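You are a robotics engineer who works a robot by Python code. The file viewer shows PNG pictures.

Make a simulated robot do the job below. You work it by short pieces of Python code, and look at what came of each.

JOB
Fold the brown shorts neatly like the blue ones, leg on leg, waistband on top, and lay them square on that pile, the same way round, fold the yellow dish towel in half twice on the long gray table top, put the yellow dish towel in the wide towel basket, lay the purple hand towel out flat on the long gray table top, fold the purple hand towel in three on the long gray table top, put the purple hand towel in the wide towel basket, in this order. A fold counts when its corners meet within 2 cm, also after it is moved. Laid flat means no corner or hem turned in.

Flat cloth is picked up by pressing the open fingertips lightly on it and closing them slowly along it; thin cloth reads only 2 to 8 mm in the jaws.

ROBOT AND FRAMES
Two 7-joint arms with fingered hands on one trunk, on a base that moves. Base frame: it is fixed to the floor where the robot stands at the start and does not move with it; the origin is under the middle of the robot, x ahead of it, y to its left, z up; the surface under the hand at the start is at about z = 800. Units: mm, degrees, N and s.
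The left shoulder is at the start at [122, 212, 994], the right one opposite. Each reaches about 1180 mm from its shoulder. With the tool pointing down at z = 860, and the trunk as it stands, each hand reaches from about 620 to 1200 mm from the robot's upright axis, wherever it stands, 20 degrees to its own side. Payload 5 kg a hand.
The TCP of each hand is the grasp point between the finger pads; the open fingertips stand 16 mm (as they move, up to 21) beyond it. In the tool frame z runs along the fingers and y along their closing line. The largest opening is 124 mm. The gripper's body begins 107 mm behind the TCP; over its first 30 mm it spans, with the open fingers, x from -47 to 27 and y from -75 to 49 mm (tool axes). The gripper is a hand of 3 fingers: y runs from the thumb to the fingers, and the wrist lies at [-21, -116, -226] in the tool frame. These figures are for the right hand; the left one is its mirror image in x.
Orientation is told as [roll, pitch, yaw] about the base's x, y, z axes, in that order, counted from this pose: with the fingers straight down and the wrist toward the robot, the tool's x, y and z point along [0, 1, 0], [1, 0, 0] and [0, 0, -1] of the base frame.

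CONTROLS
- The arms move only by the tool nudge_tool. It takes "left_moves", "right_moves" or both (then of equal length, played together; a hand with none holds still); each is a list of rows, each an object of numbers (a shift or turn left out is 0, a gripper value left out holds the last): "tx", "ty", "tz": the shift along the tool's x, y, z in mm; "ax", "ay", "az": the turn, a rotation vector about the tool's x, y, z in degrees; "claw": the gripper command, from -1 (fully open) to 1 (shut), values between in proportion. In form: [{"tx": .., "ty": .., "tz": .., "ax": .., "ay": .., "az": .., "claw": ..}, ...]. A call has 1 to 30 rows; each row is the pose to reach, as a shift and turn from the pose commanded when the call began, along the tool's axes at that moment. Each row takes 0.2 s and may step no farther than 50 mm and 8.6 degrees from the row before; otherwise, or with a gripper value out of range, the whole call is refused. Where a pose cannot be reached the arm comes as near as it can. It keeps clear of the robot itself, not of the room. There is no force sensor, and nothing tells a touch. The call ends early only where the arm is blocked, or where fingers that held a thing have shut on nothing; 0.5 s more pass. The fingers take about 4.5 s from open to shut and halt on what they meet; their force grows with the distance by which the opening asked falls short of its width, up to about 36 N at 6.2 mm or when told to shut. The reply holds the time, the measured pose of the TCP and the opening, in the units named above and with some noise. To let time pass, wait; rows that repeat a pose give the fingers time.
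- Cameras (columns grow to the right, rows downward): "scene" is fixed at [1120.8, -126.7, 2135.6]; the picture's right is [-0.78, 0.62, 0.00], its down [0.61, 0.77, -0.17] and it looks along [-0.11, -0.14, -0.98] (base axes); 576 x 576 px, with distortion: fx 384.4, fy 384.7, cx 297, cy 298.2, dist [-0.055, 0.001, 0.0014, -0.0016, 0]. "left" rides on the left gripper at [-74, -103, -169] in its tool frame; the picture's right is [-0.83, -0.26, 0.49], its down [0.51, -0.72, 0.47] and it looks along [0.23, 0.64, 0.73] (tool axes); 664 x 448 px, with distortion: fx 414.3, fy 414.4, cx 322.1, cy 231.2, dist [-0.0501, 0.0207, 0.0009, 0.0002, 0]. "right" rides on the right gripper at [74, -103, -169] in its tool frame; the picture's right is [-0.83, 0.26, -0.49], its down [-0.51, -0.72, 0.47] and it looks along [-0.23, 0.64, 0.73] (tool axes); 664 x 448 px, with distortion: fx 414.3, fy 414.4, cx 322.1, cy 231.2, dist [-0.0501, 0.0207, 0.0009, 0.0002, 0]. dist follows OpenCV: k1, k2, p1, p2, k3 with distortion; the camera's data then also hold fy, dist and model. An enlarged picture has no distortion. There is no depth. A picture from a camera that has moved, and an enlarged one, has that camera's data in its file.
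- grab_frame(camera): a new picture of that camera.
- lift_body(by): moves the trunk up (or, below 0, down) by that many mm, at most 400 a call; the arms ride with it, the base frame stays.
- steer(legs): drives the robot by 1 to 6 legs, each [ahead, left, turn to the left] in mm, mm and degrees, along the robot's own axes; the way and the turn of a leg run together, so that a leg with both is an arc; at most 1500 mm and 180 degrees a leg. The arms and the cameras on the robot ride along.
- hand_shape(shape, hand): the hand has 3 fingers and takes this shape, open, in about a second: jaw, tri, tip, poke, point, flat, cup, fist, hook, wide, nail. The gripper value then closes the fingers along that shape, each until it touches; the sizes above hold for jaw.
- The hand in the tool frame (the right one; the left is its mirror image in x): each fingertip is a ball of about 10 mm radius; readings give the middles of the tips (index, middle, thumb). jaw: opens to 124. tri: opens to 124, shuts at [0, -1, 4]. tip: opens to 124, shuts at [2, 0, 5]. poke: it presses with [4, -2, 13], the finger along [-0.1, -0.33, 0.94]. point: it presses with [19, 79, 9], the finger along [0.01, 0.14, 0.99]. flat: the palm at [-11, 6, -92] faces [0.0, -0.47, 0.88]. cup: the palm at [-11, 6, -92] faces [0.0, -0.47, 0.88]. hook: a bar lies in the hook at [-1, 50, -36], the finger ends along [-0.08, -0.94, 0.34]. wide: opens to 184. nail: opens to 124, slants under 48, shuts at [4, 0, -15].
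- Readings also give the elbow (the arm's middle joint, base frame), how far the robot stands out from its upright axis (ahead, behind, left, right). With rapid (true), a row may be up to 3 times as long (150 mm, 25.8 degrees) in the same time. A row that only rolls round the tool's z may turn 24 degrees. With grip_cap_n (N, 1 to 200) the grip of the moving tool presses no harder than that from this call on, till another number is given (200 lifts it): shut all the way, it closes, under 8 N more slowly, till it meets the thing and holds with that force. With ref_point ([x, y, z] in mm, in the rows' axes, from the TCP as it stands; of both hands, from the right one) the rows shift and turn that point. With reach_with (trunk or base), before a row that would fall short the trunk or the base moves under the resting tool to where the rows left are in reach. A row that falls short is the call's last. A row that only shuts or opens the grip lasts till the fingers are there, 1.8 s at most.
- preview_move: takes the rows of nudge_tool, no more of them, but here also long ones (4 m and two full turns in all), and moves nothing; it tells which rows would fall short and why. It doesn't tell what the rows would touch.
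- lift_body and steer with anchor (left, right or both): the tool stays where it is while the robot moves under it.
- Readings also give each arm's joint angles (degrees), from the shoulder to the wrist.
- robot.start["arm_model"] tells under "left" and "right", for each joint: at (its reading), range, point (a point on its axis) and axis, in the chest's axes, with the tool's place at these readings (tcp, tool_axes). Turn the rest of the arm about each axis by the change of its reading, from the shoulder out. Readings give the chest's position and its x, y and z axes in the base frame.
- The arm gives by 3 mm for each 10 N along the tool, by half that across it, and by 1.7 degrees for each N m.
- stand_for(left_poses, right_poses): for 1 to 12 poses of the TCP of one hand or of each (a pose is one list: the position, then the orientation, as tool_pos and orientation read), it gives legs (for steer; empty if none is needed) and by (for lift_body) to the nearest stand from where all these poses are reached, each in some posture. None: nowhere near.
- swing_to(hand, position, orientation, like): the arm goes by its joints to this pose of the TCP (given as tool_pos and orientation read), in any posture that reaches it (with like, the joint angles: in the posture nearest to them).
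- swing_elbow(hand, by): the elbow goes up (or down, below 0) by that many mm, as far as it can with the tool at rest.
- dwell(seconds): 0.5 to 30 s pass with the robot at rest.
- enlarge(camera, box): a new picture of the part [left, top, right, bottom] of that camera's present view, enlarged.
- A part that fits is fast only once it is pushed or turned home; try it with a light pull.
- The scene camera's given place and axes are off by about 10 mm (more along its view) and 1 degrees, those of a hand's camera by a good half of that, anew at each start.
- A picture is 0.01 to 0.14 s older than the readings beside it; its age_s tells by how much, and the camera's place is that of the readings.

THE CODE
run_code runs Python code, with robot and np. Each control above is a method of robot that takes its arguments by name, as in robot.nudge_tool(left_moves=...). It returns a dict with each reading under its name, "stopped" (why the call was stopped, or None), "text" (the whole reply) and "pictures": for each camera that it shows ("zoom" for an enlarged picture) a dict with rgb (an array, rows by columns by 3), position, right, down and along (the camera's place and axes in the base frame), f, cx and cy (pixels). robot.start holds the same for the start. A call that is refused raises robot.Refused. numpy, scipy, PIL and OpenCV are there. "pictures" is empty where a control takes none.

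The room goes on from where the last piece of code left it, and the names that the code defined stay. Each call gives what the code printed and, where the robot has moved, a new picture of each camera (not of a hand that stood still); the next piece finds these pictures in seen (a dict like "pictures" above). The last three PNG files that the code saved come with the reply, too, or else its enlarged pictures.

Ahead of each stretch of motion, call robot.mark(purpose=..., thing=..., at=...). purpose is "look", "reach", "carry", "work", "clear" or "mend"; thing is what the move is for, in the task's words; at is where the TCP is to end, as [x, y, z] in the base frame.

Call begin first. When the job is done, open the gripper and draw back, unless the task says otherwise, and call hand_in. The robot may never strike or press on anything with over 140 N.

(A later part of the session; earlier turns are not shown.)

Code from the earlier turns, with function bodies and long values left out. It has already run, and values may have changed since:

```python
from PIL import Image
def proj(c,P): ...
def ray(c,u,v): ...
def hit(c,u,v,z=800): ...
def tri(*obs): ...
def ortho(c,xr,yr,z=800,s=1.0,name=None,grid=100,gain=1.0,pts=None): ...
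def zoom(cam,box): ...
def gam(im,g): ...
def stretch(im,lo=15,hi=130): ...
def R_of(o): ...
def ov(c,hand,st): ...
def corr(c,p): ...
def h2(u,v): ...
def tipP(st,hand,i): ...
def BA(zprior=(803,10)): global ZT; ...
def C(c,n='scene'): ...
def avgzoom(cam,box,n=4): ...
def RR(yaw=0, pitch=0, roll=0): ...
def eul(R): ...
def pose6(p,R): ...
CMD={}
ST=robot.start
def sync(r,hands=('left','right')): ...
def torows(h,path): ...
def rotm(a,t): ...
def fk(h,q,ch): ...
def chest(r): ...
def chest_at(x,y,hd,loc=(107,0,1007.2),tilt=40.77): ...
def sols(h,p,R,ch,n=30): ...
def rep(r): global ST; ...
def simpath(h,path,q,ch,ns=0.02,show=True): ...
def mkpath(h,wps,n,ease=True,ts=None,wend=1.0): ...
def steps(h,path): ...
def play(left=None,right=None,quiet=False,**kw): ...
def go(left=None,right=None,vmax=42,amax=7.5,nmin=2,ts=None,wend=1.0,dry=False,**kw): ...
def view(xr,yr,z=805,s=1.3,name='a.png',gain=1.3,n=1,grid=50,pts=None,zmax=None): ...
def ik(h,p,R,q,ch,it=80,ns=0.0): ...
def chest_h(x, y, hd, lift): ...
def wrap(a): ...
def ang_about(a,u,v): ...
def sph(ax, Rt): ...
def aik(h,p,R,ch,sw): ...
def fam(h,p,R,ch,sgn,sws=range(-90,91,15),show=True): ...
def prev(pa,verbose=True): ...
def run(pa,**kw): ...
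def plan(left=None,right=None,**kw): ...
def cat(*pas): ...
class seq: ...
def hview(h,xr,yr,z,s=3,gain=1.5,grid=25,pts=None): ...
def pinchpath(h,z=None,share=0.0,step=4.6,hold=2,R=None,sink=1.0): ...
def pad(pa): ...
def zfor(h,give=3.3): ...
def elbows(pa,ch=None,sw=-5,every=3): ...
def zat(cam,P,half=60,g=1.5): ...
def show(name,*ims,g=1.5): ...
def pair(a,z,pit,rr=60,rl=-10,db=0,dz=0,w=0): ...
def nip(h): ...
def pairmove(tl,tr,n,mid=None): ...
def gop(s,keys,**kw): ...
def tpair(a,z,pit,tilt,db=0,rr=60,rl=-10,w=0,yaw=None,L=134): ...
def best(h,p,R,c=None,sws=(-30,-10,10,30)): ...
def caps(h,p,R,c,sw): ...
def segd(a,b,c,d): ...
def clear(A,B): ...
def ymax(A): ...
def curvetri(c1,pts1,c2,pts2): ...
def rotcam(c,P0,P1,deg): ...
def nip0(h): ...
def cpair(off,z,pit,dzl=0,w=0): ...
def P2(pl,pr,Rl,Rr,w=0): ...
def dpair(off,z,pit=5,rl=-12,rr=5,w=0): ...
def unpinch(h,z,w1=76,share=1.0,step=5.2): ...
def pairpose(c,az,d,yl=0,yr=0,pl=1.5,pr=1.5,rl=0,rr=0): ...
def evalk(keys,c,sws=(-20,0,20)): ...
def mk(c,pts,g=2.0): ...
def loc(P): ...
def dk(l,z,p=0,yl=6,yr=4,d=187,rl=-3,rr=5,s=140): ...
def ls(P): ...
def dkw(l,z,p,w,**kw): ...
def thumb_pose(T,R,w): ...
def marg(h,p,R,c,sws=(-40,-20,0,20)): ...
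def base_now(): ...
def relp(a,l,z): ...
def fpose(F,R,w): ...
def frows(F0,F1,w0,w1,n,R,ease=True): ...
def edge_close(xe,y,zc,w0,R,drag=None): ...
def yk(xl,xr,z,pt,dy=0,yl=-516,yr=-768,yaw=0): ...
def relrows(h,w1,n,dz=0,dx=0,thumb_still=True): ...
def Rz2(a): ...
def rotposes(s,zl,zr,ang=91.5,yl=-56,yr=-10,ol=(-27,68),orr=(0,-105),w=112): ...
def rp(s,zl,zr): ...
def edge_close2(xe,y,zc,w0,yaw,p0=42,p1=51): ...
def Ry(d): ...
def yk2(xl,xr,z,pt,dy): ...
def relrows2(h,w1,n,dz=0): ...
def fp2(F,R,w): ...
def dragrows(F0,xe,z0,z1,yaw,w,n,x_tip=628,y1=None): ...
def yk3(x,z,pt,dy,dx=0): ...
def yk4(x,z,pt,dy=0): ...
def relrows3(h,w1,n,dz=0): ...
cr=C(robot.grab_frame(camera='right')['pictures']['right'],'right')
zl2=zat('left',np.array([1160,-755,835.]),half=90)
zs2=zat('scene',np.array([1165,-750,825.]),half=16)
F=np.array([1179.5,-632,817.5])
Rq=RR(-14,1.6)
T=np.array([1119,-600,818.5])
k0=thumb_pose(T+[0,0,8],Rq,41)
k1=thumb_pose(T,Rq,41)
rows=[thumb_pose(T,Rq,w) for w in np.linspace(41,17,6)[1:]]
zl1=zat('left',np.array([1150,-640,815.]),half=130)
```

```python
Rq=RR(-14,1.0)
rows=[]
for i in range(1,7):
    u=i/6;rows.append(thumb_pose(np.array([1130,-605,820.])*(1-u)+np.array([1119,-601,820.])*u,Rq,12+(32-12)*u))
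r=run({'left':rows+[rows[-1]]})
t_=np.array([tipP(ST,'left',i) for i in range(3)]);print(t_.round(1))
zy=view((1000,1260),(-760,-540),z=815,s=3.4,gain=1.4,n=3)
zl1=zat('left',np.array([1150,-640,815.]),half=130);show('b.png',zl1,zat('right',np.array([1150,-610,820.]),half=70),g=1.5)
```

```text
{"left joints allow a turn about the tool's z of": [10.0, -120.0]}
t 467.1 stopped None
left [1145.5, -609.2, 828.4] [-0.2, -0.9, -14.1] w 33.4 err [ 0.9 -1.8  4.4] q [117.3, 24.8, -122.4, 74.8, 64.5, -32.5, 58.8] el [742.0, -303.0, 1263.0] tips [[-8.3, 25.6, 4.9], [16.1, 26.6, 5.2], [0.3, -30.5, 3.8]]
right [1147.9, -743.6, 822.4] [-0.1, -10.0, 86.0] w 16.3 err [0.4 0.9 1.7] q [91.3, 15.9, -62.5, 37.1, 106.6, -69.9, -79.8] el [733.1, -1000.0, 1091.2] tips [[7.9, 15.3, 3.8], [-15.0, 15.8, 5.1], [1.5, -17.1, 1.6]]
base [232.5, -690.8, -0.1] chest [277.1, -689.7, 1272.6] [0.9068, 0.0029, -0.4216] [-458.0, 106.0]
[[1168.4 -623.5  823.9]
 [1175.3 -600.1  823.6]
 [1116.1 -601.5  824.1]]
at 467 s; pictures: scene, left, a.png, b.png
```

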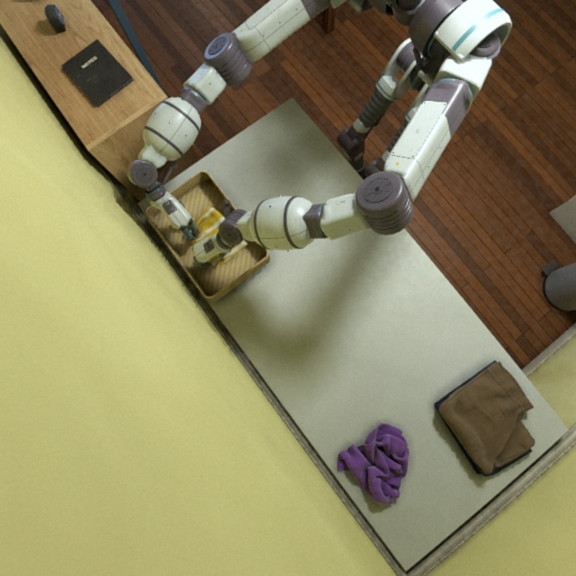

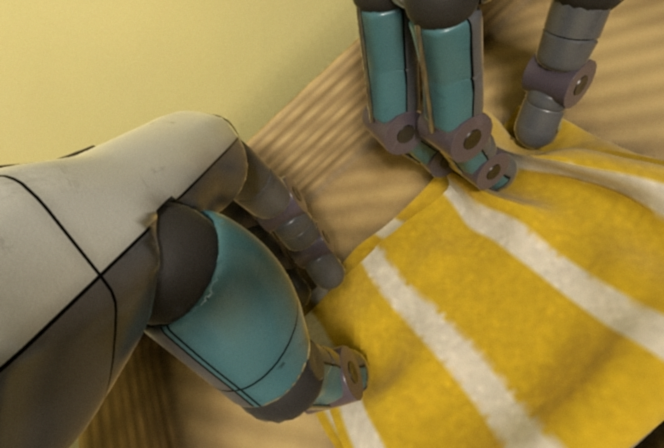

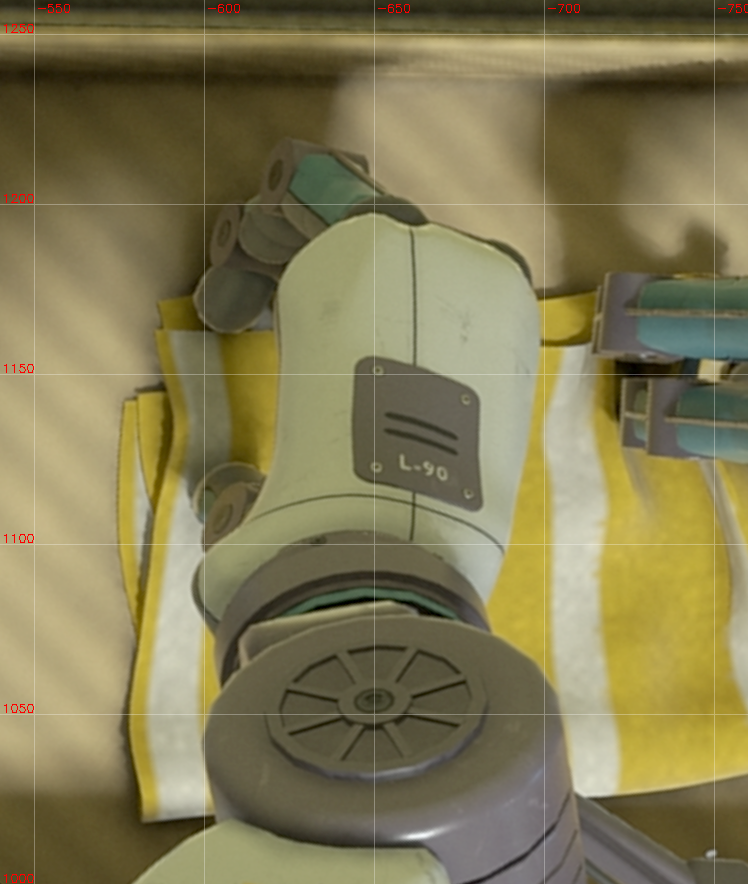

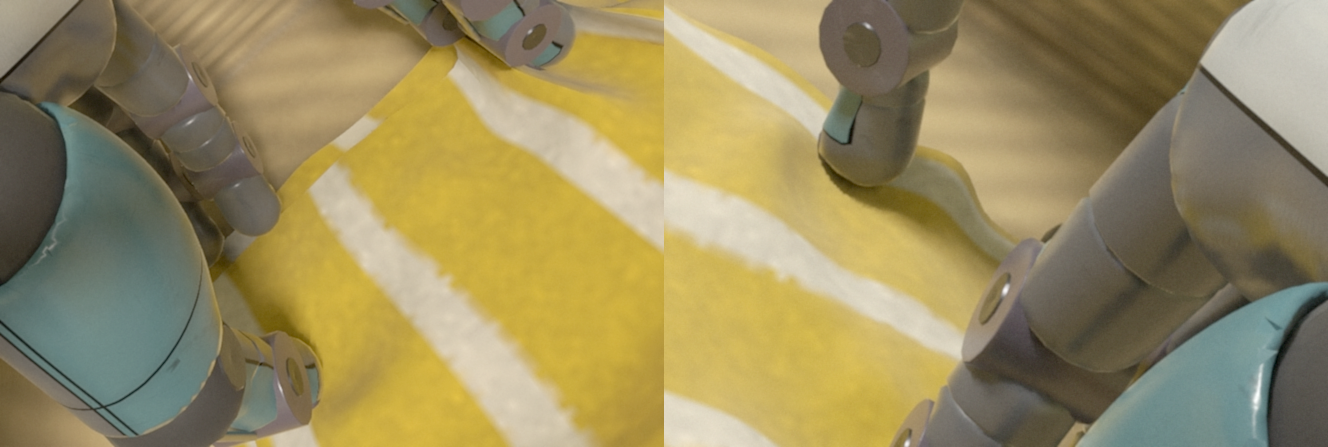

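```python
import inspect
zz=view((980,1260),(-880,-490),z=814,s=2.6,n=4,grid=25)
cl=C(robot.grab_frame(camera='left')['pictures']['left'],'left');cr=C(robot.grab_frame(camera='right')['pictures']['right'],'right')
show('b.png',cl,cr)
Image.fromarray(robot.grab_frame(camera='scene')['pictures']['scene']['rgb']).resize((1152,1152)).save('c.png')
rep(ST)
```

```text
t 467.1 stopped None
left [1145.5, -609.2, 828.4] [-0.2, -0.9, -14.1] w 33.4 err [ 0.9 -1.8  4.4] q [117.3, 24.8, -122.4, 74.8, 64.5, -32.5, 58.8] el [742.0, -303.0, 1263.0] tips [[-8.3, 25.6, 4.9], [16.1, 26.6, 5.2], [0.3, -30.5, 3.8]]
right [1147.9, -743.6, 822.4] [-0.1, -10.0, 86.0] w 16.3 err [0.4 0.9 1.7] q [91.3, 15.9, -62.5, 37.1, 106.6, -69.9, -79.8] el [733.1, -1000.0, 1091.2] tips [[7.9, 15.3, 3.8], [-15.0, 15.8, 5.1], [1.5, -17.1, 1.6]]
base [232.5, -690.8, -0.1] chest [277.1, -689.7, 1272.6] [0.9068, 0.0029, -0.4216] [-458.0, 106.0]
at 467 s; pictures: a.png, b.png, c.png
```

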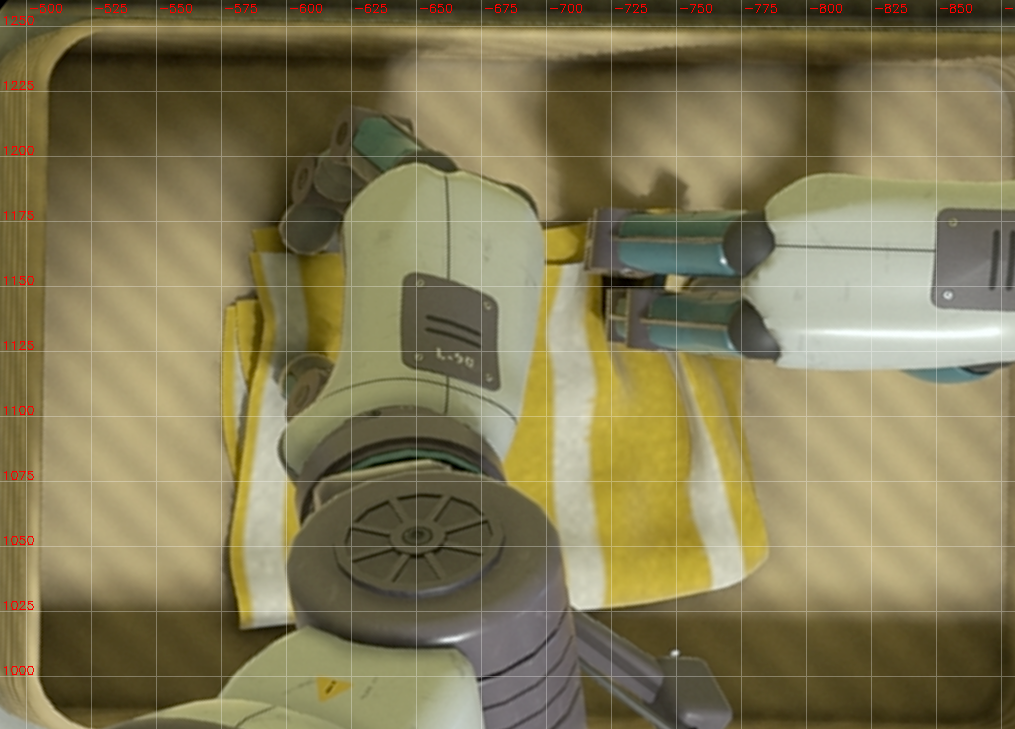

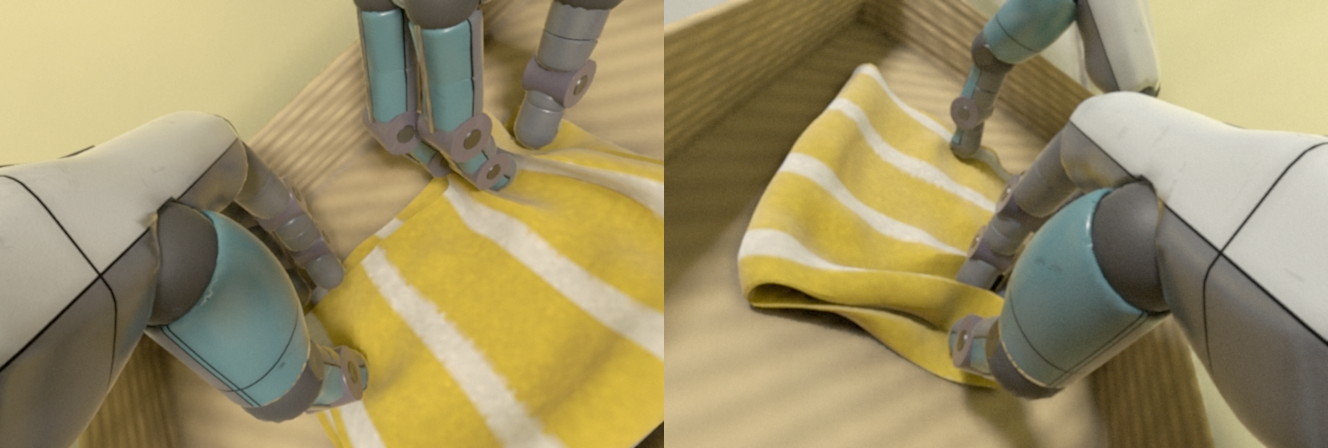

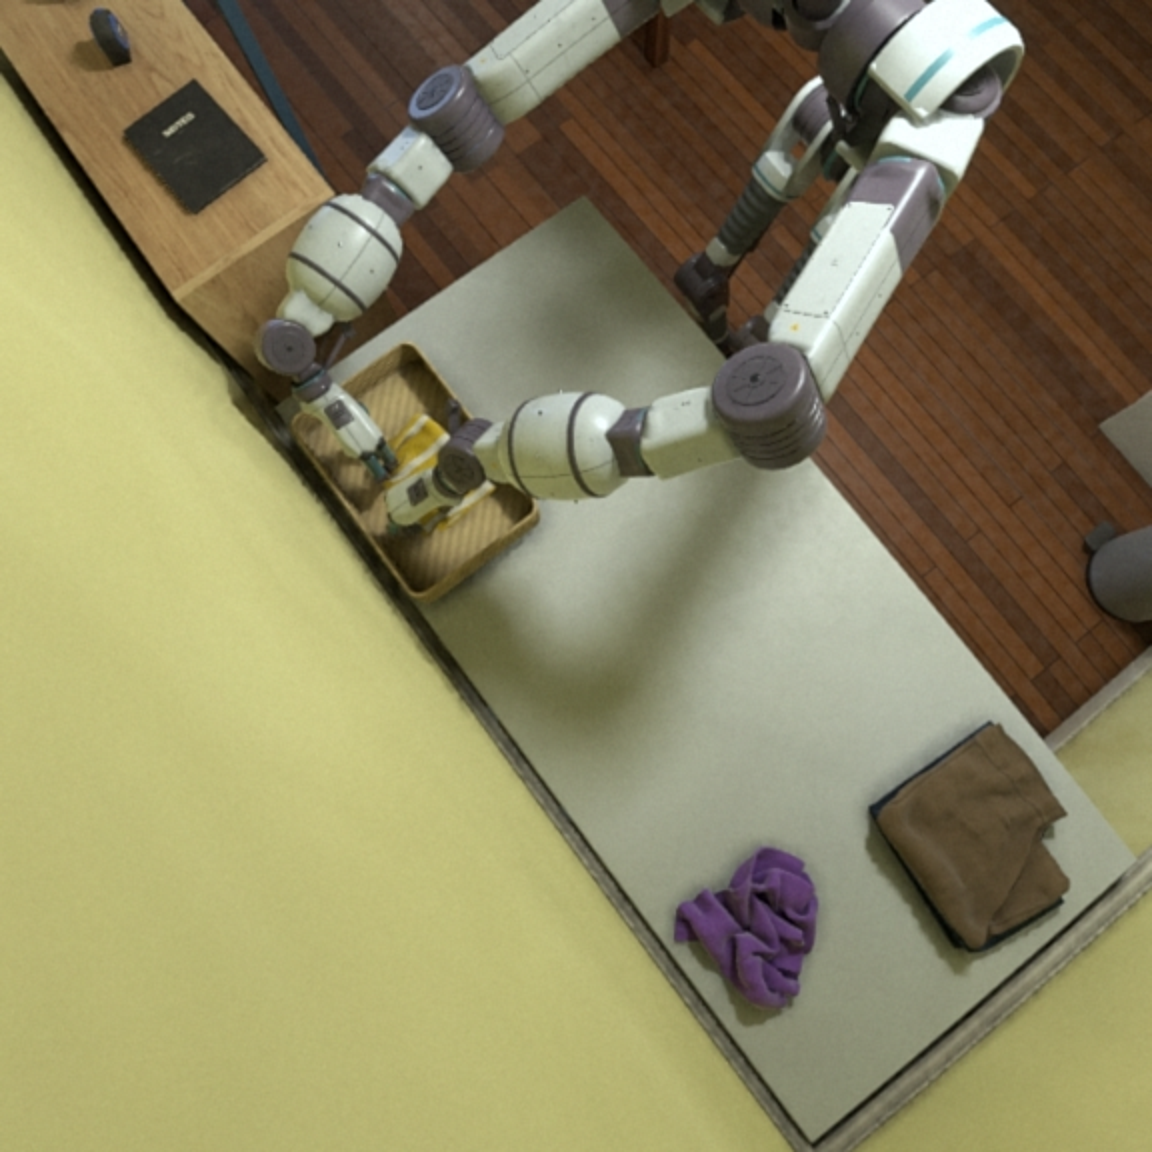

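```python
p,R,w=CMD['left'];print(p,w)
T=p+R@np.array([0,-(w/2+10.5),3.5]);print(T)
robot.mark(purpose='mend',thing='yellow dish towel',at=[1136,-605,824])
rows=[thumb_pose(T,RR(-14,-1.2),w),thumb_pose(T,RR(-14,-2.6),w),thumb_pose(T,RR(-14,-2.6),w)]
for ww,pp in((29,-2.8),(25,-3.0),(21,-3.0),(17,-2.8)): rows.append(thumb_pose(T,RR(-14,pp),ww))
r=run({'left':rows})
print([tipP(ST,'left',i).round(1) for i in range(3)])
zz=view((1060,1220),(-700,-540),z=814,s=4,n=4,grid=20)
a=zat('left',(1140,-612,818),70);b=zat('right',(1130,-595,818),60);show('b.png',a,b)
```

```text
[1144.65 -607.4   823.96] 32.0
[1119. -601.  820.]
{"left joints allow a turn about the tool's z of": [10.0, -110.0]}
t 469.0 stopped None
left [1138.6, -606.0, 825.5] [0.0, 2.6, -14.0] w 12.6 err [ 1.  -0.4  2.9] q [117.5, 24.2, -122.4, 73.7, 70.9, -34.5, 53.3] el [744.0, -307.0, 1263.9] tips [[-8.7, 13.1, 3.7], [15.4, 11.4, 1.3], [-1.1, -5.1, -1.1]]
right [1148.1, -743.7, 822.4] [-0.1, -9.9, 86.1] w 16.3 err [0.6 0.8 1.7] q [91.3, 15.9, -62.5, 37.1, 106.6, -69.9, -79.8] el [733.1, -1000.0, 1091.2] tips [[7.9, 15.3, 3.8], [-15.0, 15.8, 5.1], [1.1, -16.5, 1.6]]
base [232.5, -690.8, -0.1] chest [277.3, -689.6, 1272.6] [0.9067, 0.0029, -0.4217] [-458.0, 106.0]
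[array([1149. , -617.6,  821.2]), array([1153.3, -593.8,  823.7]), array([1133.4, -605.8,  826.8])]
at 470 s; pictures: scene, left, a.png, b.png
```

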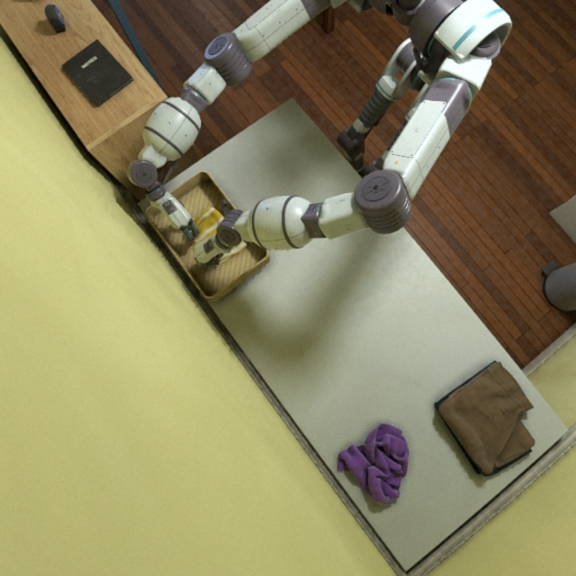

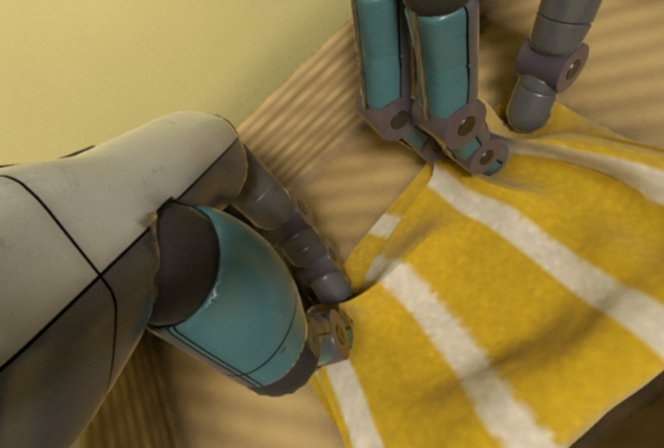

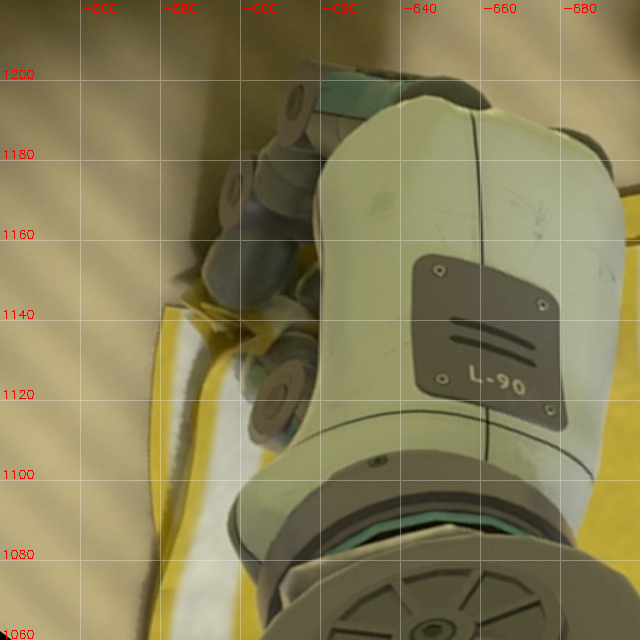

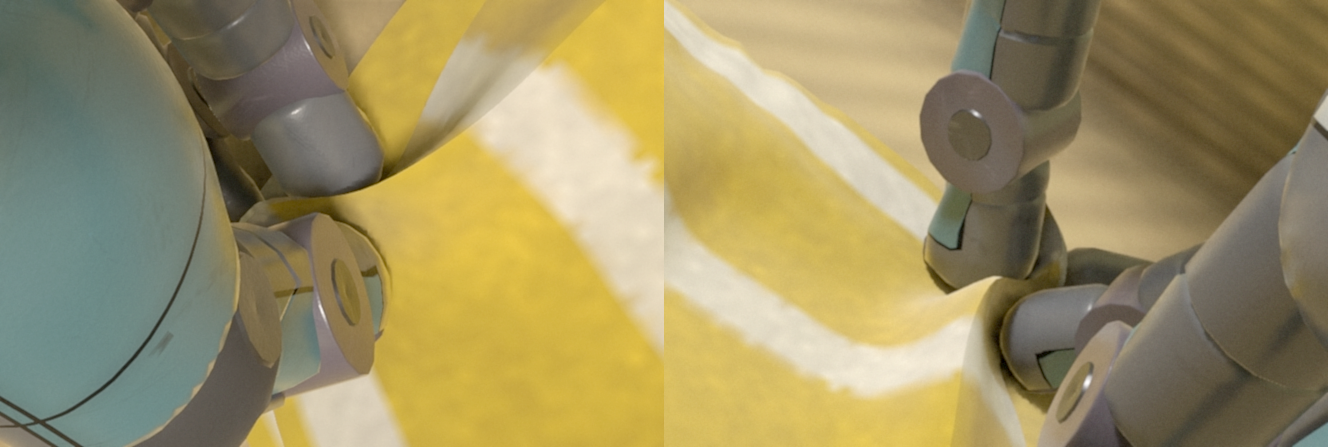

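```python
zz=view((1100,1180),(-630,-560),z=816,s=9,n=6,grid=20,gain=1.7)
a=zat('left',(1140,-610,822),35);b=zat('right',(1140,-605,822),28);show('b.png',a,b)
```

```text
at 470 s; pictures: a.png, b.png
```

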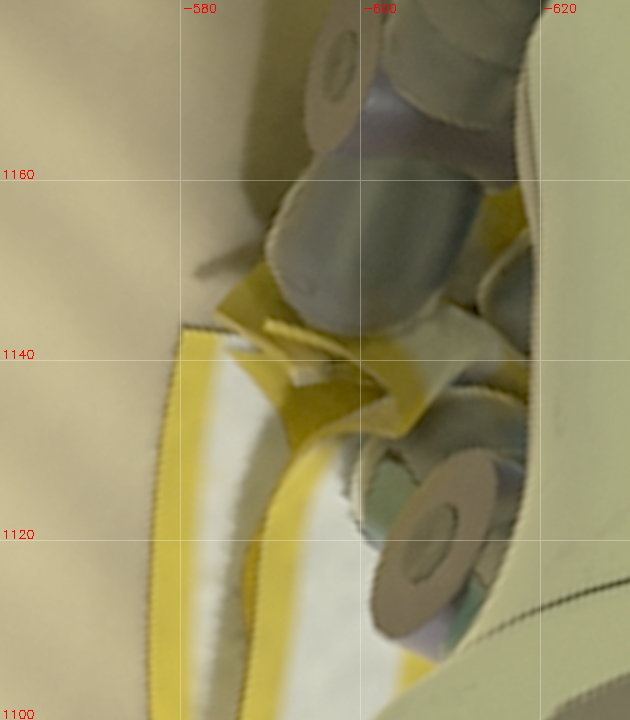

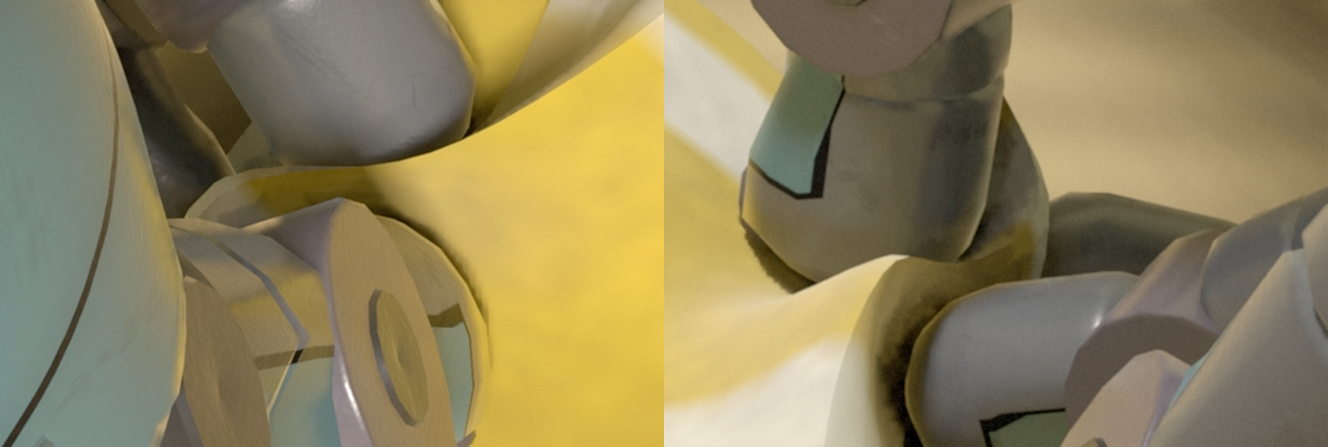

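```python
R=RR(-14,-1)
robot.mark(purpose='mend',thing='yellow dish towel',at=[1134,-605,846])
rows=[(np.array([1139.5,-606,823.3]),RR(-14,-2),0),(np.array([1140.5,-606.3,824]),R,0),(np.array([1140.5,-606.3,824.5]),R,0),(np.array([1140.5,-606.3,827]),R,0),(np.array([1139,-606,833]),R,0),(np.array([1136.5,-605.5,840]),R,0),(np.array([1134,-605,846]),R,0)]
r=run({'left':rows})
print([tipP(ST,'left',i).round(1) for i in range(3)])
zz=view((1000,1200),(-700,-540),z=816,s=4,n=4,grid=20,gain=1.6)
a=zat('left',(1130,-610,830),90);b=zat('right',(1110,-605,822),90);show('b.png',a,b)
```

```text
{"left joints allow a turn about the tool's z of": [10.0, -120.0]}
t 471.5 stopped None
left [1135.0, -605.0, 846.1] [-0.1, 1.0, -14.1] w 3.4 err [1.  0.  0.1] q [119.3, 25.8, -122.5, 77.0, 68.0, -34.7, 56.5] el [739.1, -296.0, 1279.1] tips [[-6.8, 10.6, 3.5], [15.3, 6.8, 2.8], [1.4, -6.3, 0.9]]
right [1148.3, -743.6, 822.4] [-0.1, -9.9, 86.1] w 16.3 err [0.8 0.9 1.7] q [91.3, 15.8, -62.5, 37.1, 106.6, -69.9, -79.8] el [733.1, -1000.0, 1091.2] tips [[7.9, 15.3, 3.8], [-15.0, 15.8, 5.1], [1.2, -17.3, 1.2]]
base [232.5, -690.8, -0.1] chest [277.5, -689.5, 1272.9] [0.9068, 0.0028, -0.4216] [-458.0, 106.0]
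[array([1143.6, -614.2,  842.4]), array([1145.3, -591.8,  843.2]), array([1129.2, -602.1,  845.3])]
at 472 s; pictures: scene, left, a.png, b.png
```

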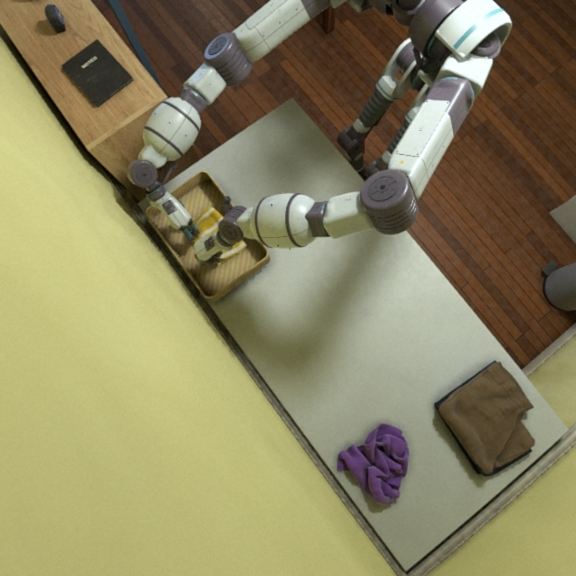

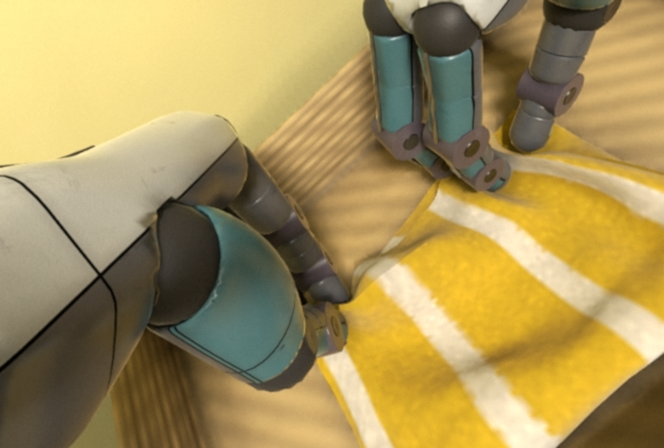

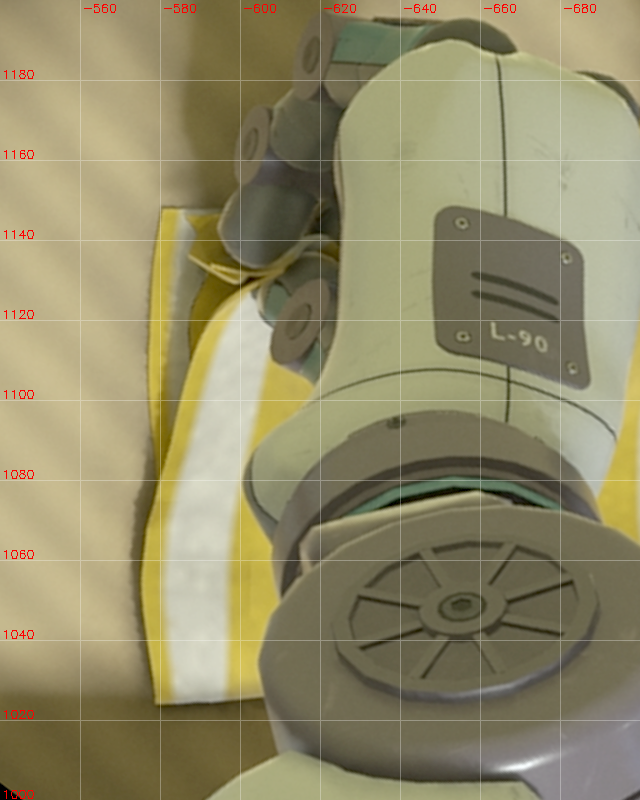

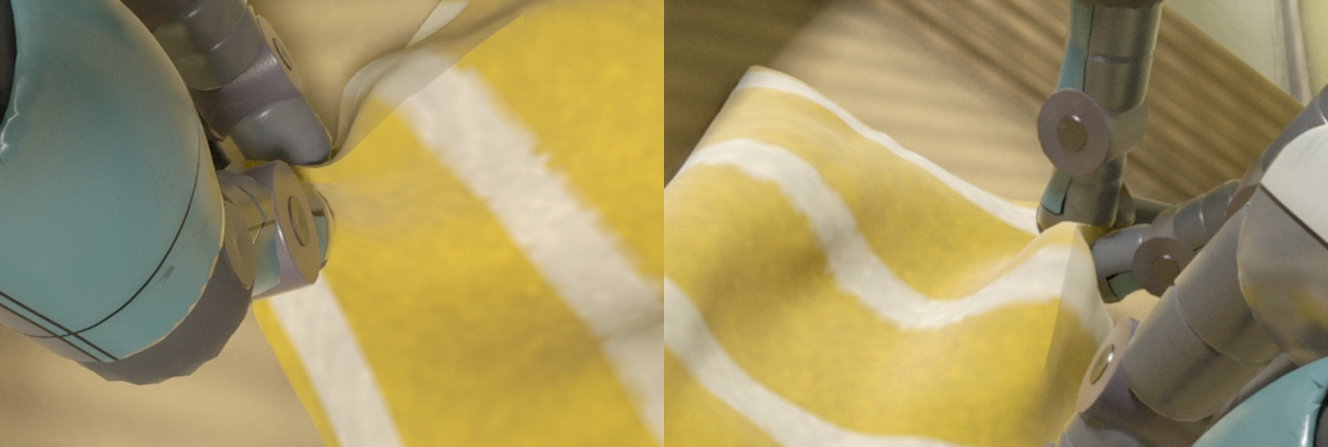

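```python
zz=view((1070,1160),(-625,-565),z=816,s=10,n=8,grid=20,gain=2.0)
```

```text
at 472 s; pictures: a.png
```

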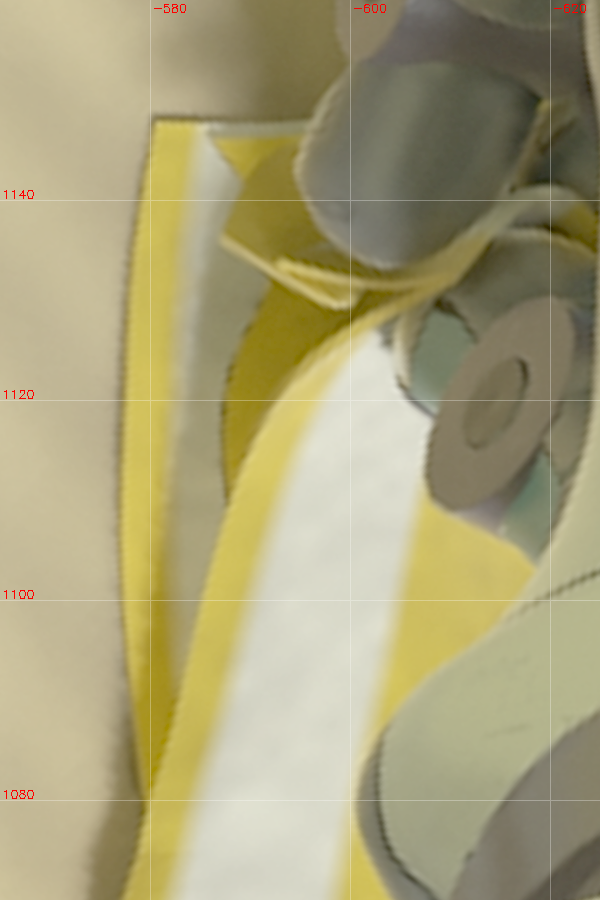

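```python
R=RR(-14,-1)
robot.mark(purpose='mend',thing='yellow dish towel',at=[1106,-603,836])
pts=[(1129,-606,855),(1120,-608,865),(1108,-611,873),(1096,-613,876),(1088,-613,873),(1088,-611,866),(1093,-608,856),(1099,-605,846),(1104,-603,838),(1106,-603,835)]
r=run({'left':[(np.array(p,float),R,0) for p in pts]})
zz=view((990,1200),(-820,-540),z=816,s=3.4,n=4,grid=20,gain=1.6)
a=zat('left',(1110,-640,825),150);b=zat('right',(1080,-640,822),130);show('b.png',a,b)
```

```text
{"left joints allow a turn about the tool's z of": [10.0, -140.0]}
t 473.9 stopped None
left [1106.2, -602.7, 835.1] [-0.1, 1.1, -14.1] w 3.4 err [0.2 0.3 0.1] q [119.2, 27.8, -123.1, 82.2, 62.3, -35.5, 62.4] el [732.0, -280.1, 1279.0] tips [[-6.8, 10.6, 3.5], [15.3, 6.8, 2.8], [1.4, -6.3, 0.9]]
right [1148.3, -743.6, 822.4] [-0.1, -9.9, 86.1] w 16.3 err [0.8 0.9 1.7] q [91.2, 15.8, -62.5, 36.9, 106.6, -69.9, -79.9] el [733.1, -998.9, 1092.1] tips [[7.9, 15.3, 3.8], [-15.0, 15.8, 5.1], [1.2, -17.3, 1.2]]
base [232.5, -690.8, -0.1] chest [277.0, -689.6, 1273.8] [0.9073, 0.0029, -0.4204] [-458.0, 106.0]
at 474 s; pictures: scene, left, a.png, b.png
```

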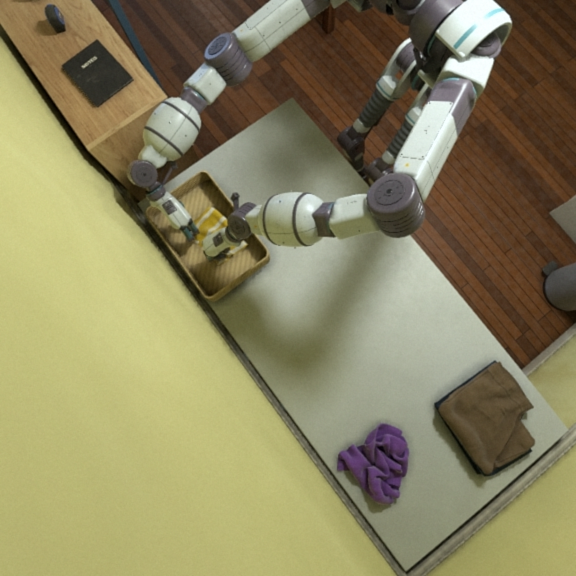

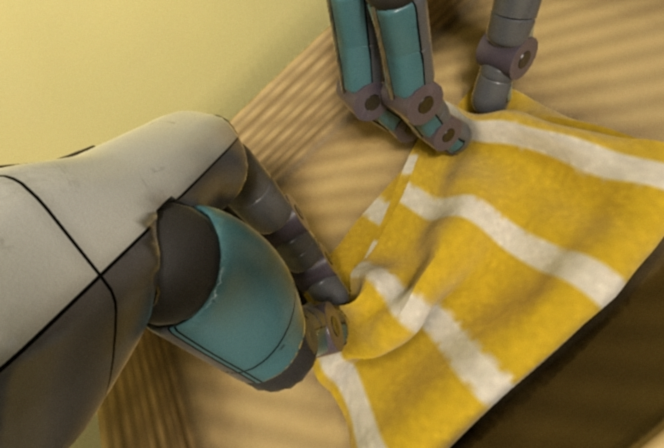

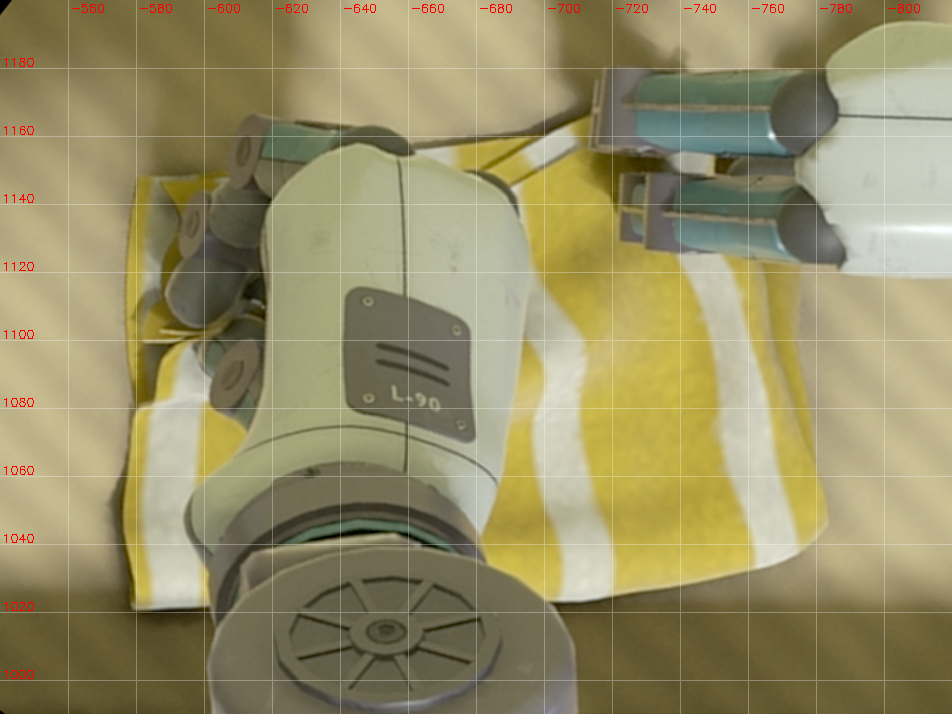

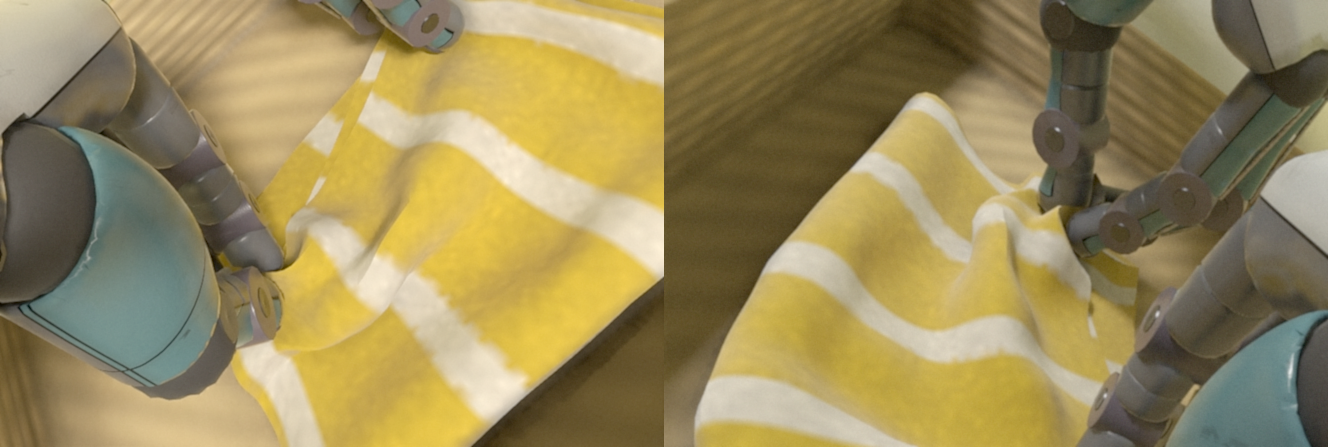

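```python
robot.mark(purpose='mend',thing='yellow dish towel',at=[1118,-601,825])
T=np.array([1097,-599.5,822.0])
rows=[thumb_pose(T+[0,0,6],RR(-11,0),0),thumb_pose(T+[0,0,3],RR(-8,1),0),thumb_pose(T+[0,0,1],RR(-6,2),5)]
for ww,pp in((10,3.5),(15,3.2),(20,2.8),(24,2.4),(28,2.0),(28,2.0)): rows.append(thumb_pose(T,RR(-5,pp),ww))
r=run({'left':rows})
print([tipP(ST,'left',i).round(1) for i in range(3)])
zz=view((990,1200),(-720,-540),z=814,s=4,n=4,grid=20,gain=1.6)
a=zat('left',(1110,-640,825),150);b=zat('right',(1090,-610,822),100);show('b.png',a,b)
```

```text
{"left joints allow a turn about the tool's z of": [20.0, -130.0]}
t 476.2 stopped None
left [1121.8, -600.9, 828.3] [0.0, -2.2, -4.7] w 31.4 err [0.5 0.7 1.9] q [116.9, 26.9, -121.4, 81.6, 51.9, -40.9, 77.4] el [735.1, -287.1, 1264.2] tips [[-7.8, 23.5, 5.0], [15.8, 24.1, 5.7], [-0.1, -30.6, 3.9]]
right [1148.1, -743.7, 822.4] [-0.1, -9.9, 86.1] w 16.3 err [0.6 0.8 1.7] q [91.1, 15.6, -62.5, 36.6, 106.6, -69.9, -80.1] el [733.1, -998.0, 1093.0] tips [[7.9, 15.3, 3.8], [-15.0, 15.8, 5.1], [1.2, -17.3, 1.2]]
base [232.5, -690.8, -0.1] chest [276.5, -689.6, 1274.7] [0.908, 0.0029, -0.4189] [-458.0, 106.0]
[array([1144.8, -610.6,  824.2]), array([1147.3, -587.1,  823.5]), array([1091.5, -598.5,  823.2])]
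at 476 s; pictures: scene, left, a.png, b.png
```

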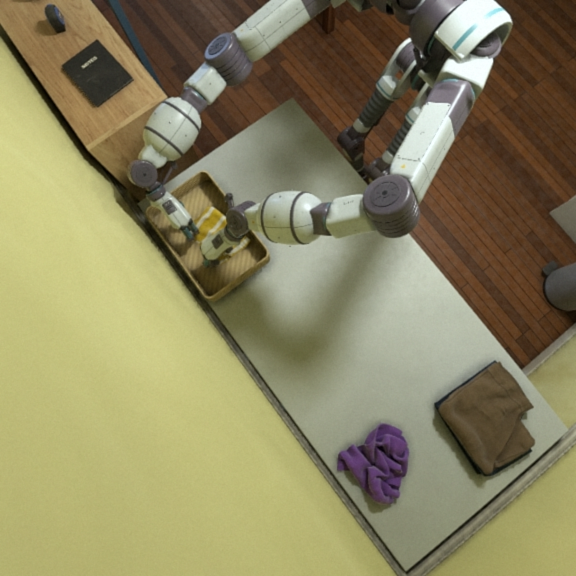

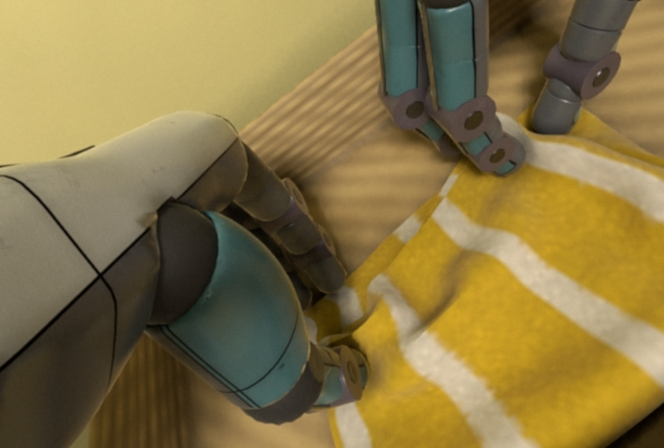

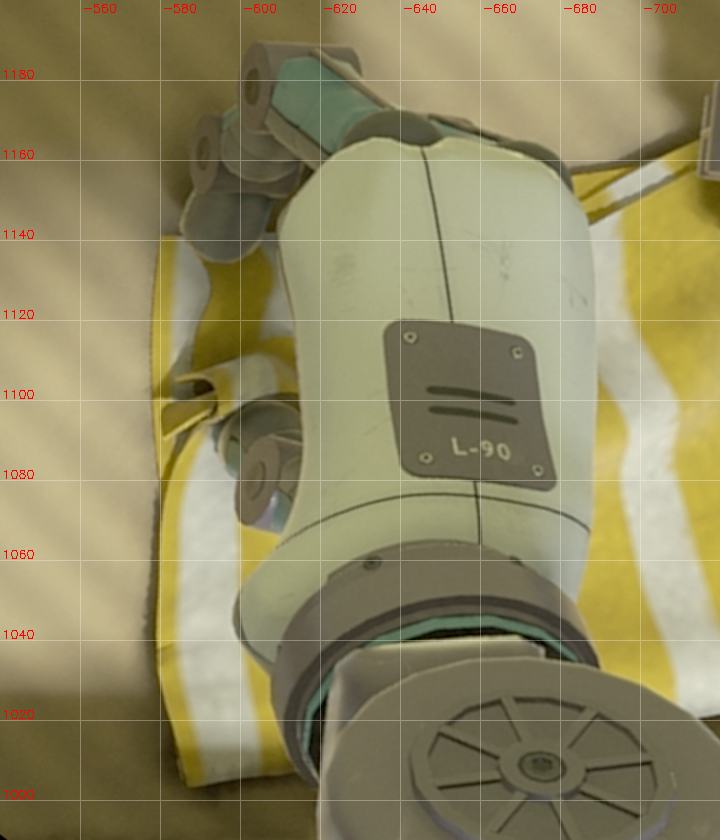

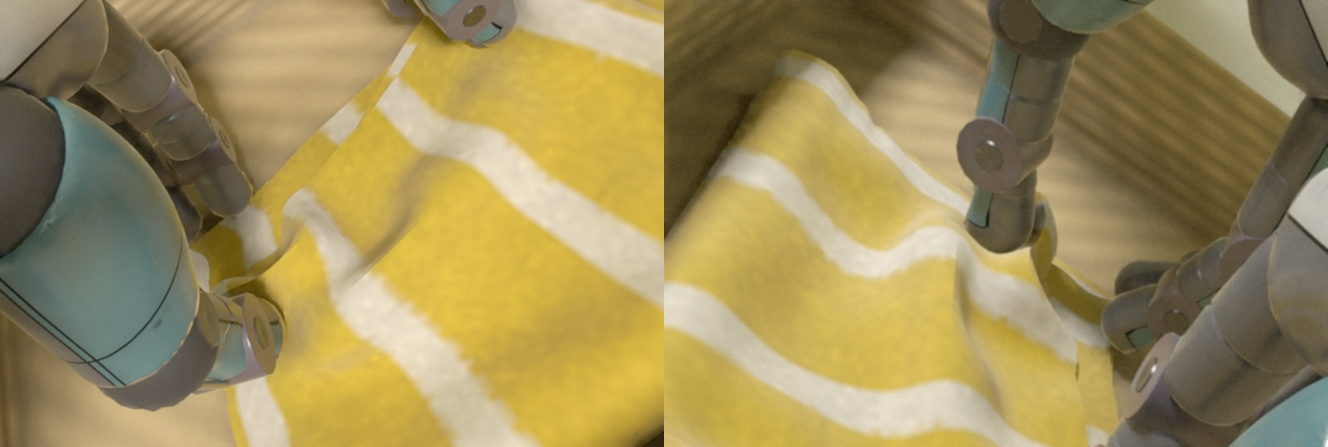

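```python
robot.mark(purpose='mend',thing='yellow dish towel',at=[1110,-602,850])
T=np.array([1096,-599.5,823.0])
rows=[]
for ww,pp in((22,2.6),(16,2.8),(10,2.8),(5,2.5),(0,2),(0,2),(0,2)): rows.append(thumb_pose(T,RR(-6,pp),ww))
p=rows[-1][0];print(p)
for d,pp in(((0,0,4),4),((0,0,11),10),((1,0,17),17),((1,0,21),24),((2,0,23),30),((2,0,23),34)): rows.append((p+d,RR(-6,pp),0))
r=run({'left':rows})
print([tipP(ST,'left',i).round(1) for i in range(3)])
zz=view((990,1200),(-720,-540),z=814,s=4,n=4,grid=20,gain=1.6)
a=zat('left',(1110,-620,835),100);b=zat('right',(1100,-610,835),100);show('b.png',a,b)
```

```text
[1106.31 -600.58  826.86]
{"left joints allow a turn about the tool's z of": [330.0, -150.0]}
t 480.1 stopped None
left [1108.6, -601.4, 849.1] [0.0, -34.1, -5.9] w 0.0 err [ 0.3 -0.8 -0.8] q [104.8, 36.1, -112.9, 96.2, -8.0, -54.2, 110.6] el [692.1, -221.0, 1181.0] tips [[-9.1, 6.6, 6.0], [11.0, 2.9, 5.5], [-2.8, -10.0, 4.9]]
right [1148.3, -743.7, 822.4] [-0.1, -9.9, 86.1] w 16.3 err [0.8 0.8 1.7] q [91.2, 15.7, -62.5, 36.8, 106.6, -69.9, -80.0] el [733.0, -998.9, 1092.2] tips [[7.9, 15.3, 3.8], [-15.0, 15.8, 5.1], [1.2, -17.3, 1.2]]
base [232.5, -690.8, -0.1] chest [277.2, -689.4, 1273.9] [0.9075, 0.0029, -0.4201] [-458.0, 106.0]
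[array([1116.4, -611.4,  847.8]), array([1115.2, -591. ,  846.2]), array([1102.8, -603.6,  839.4])]
at 480 s; pictures: scene, left, a.png, b.png
```

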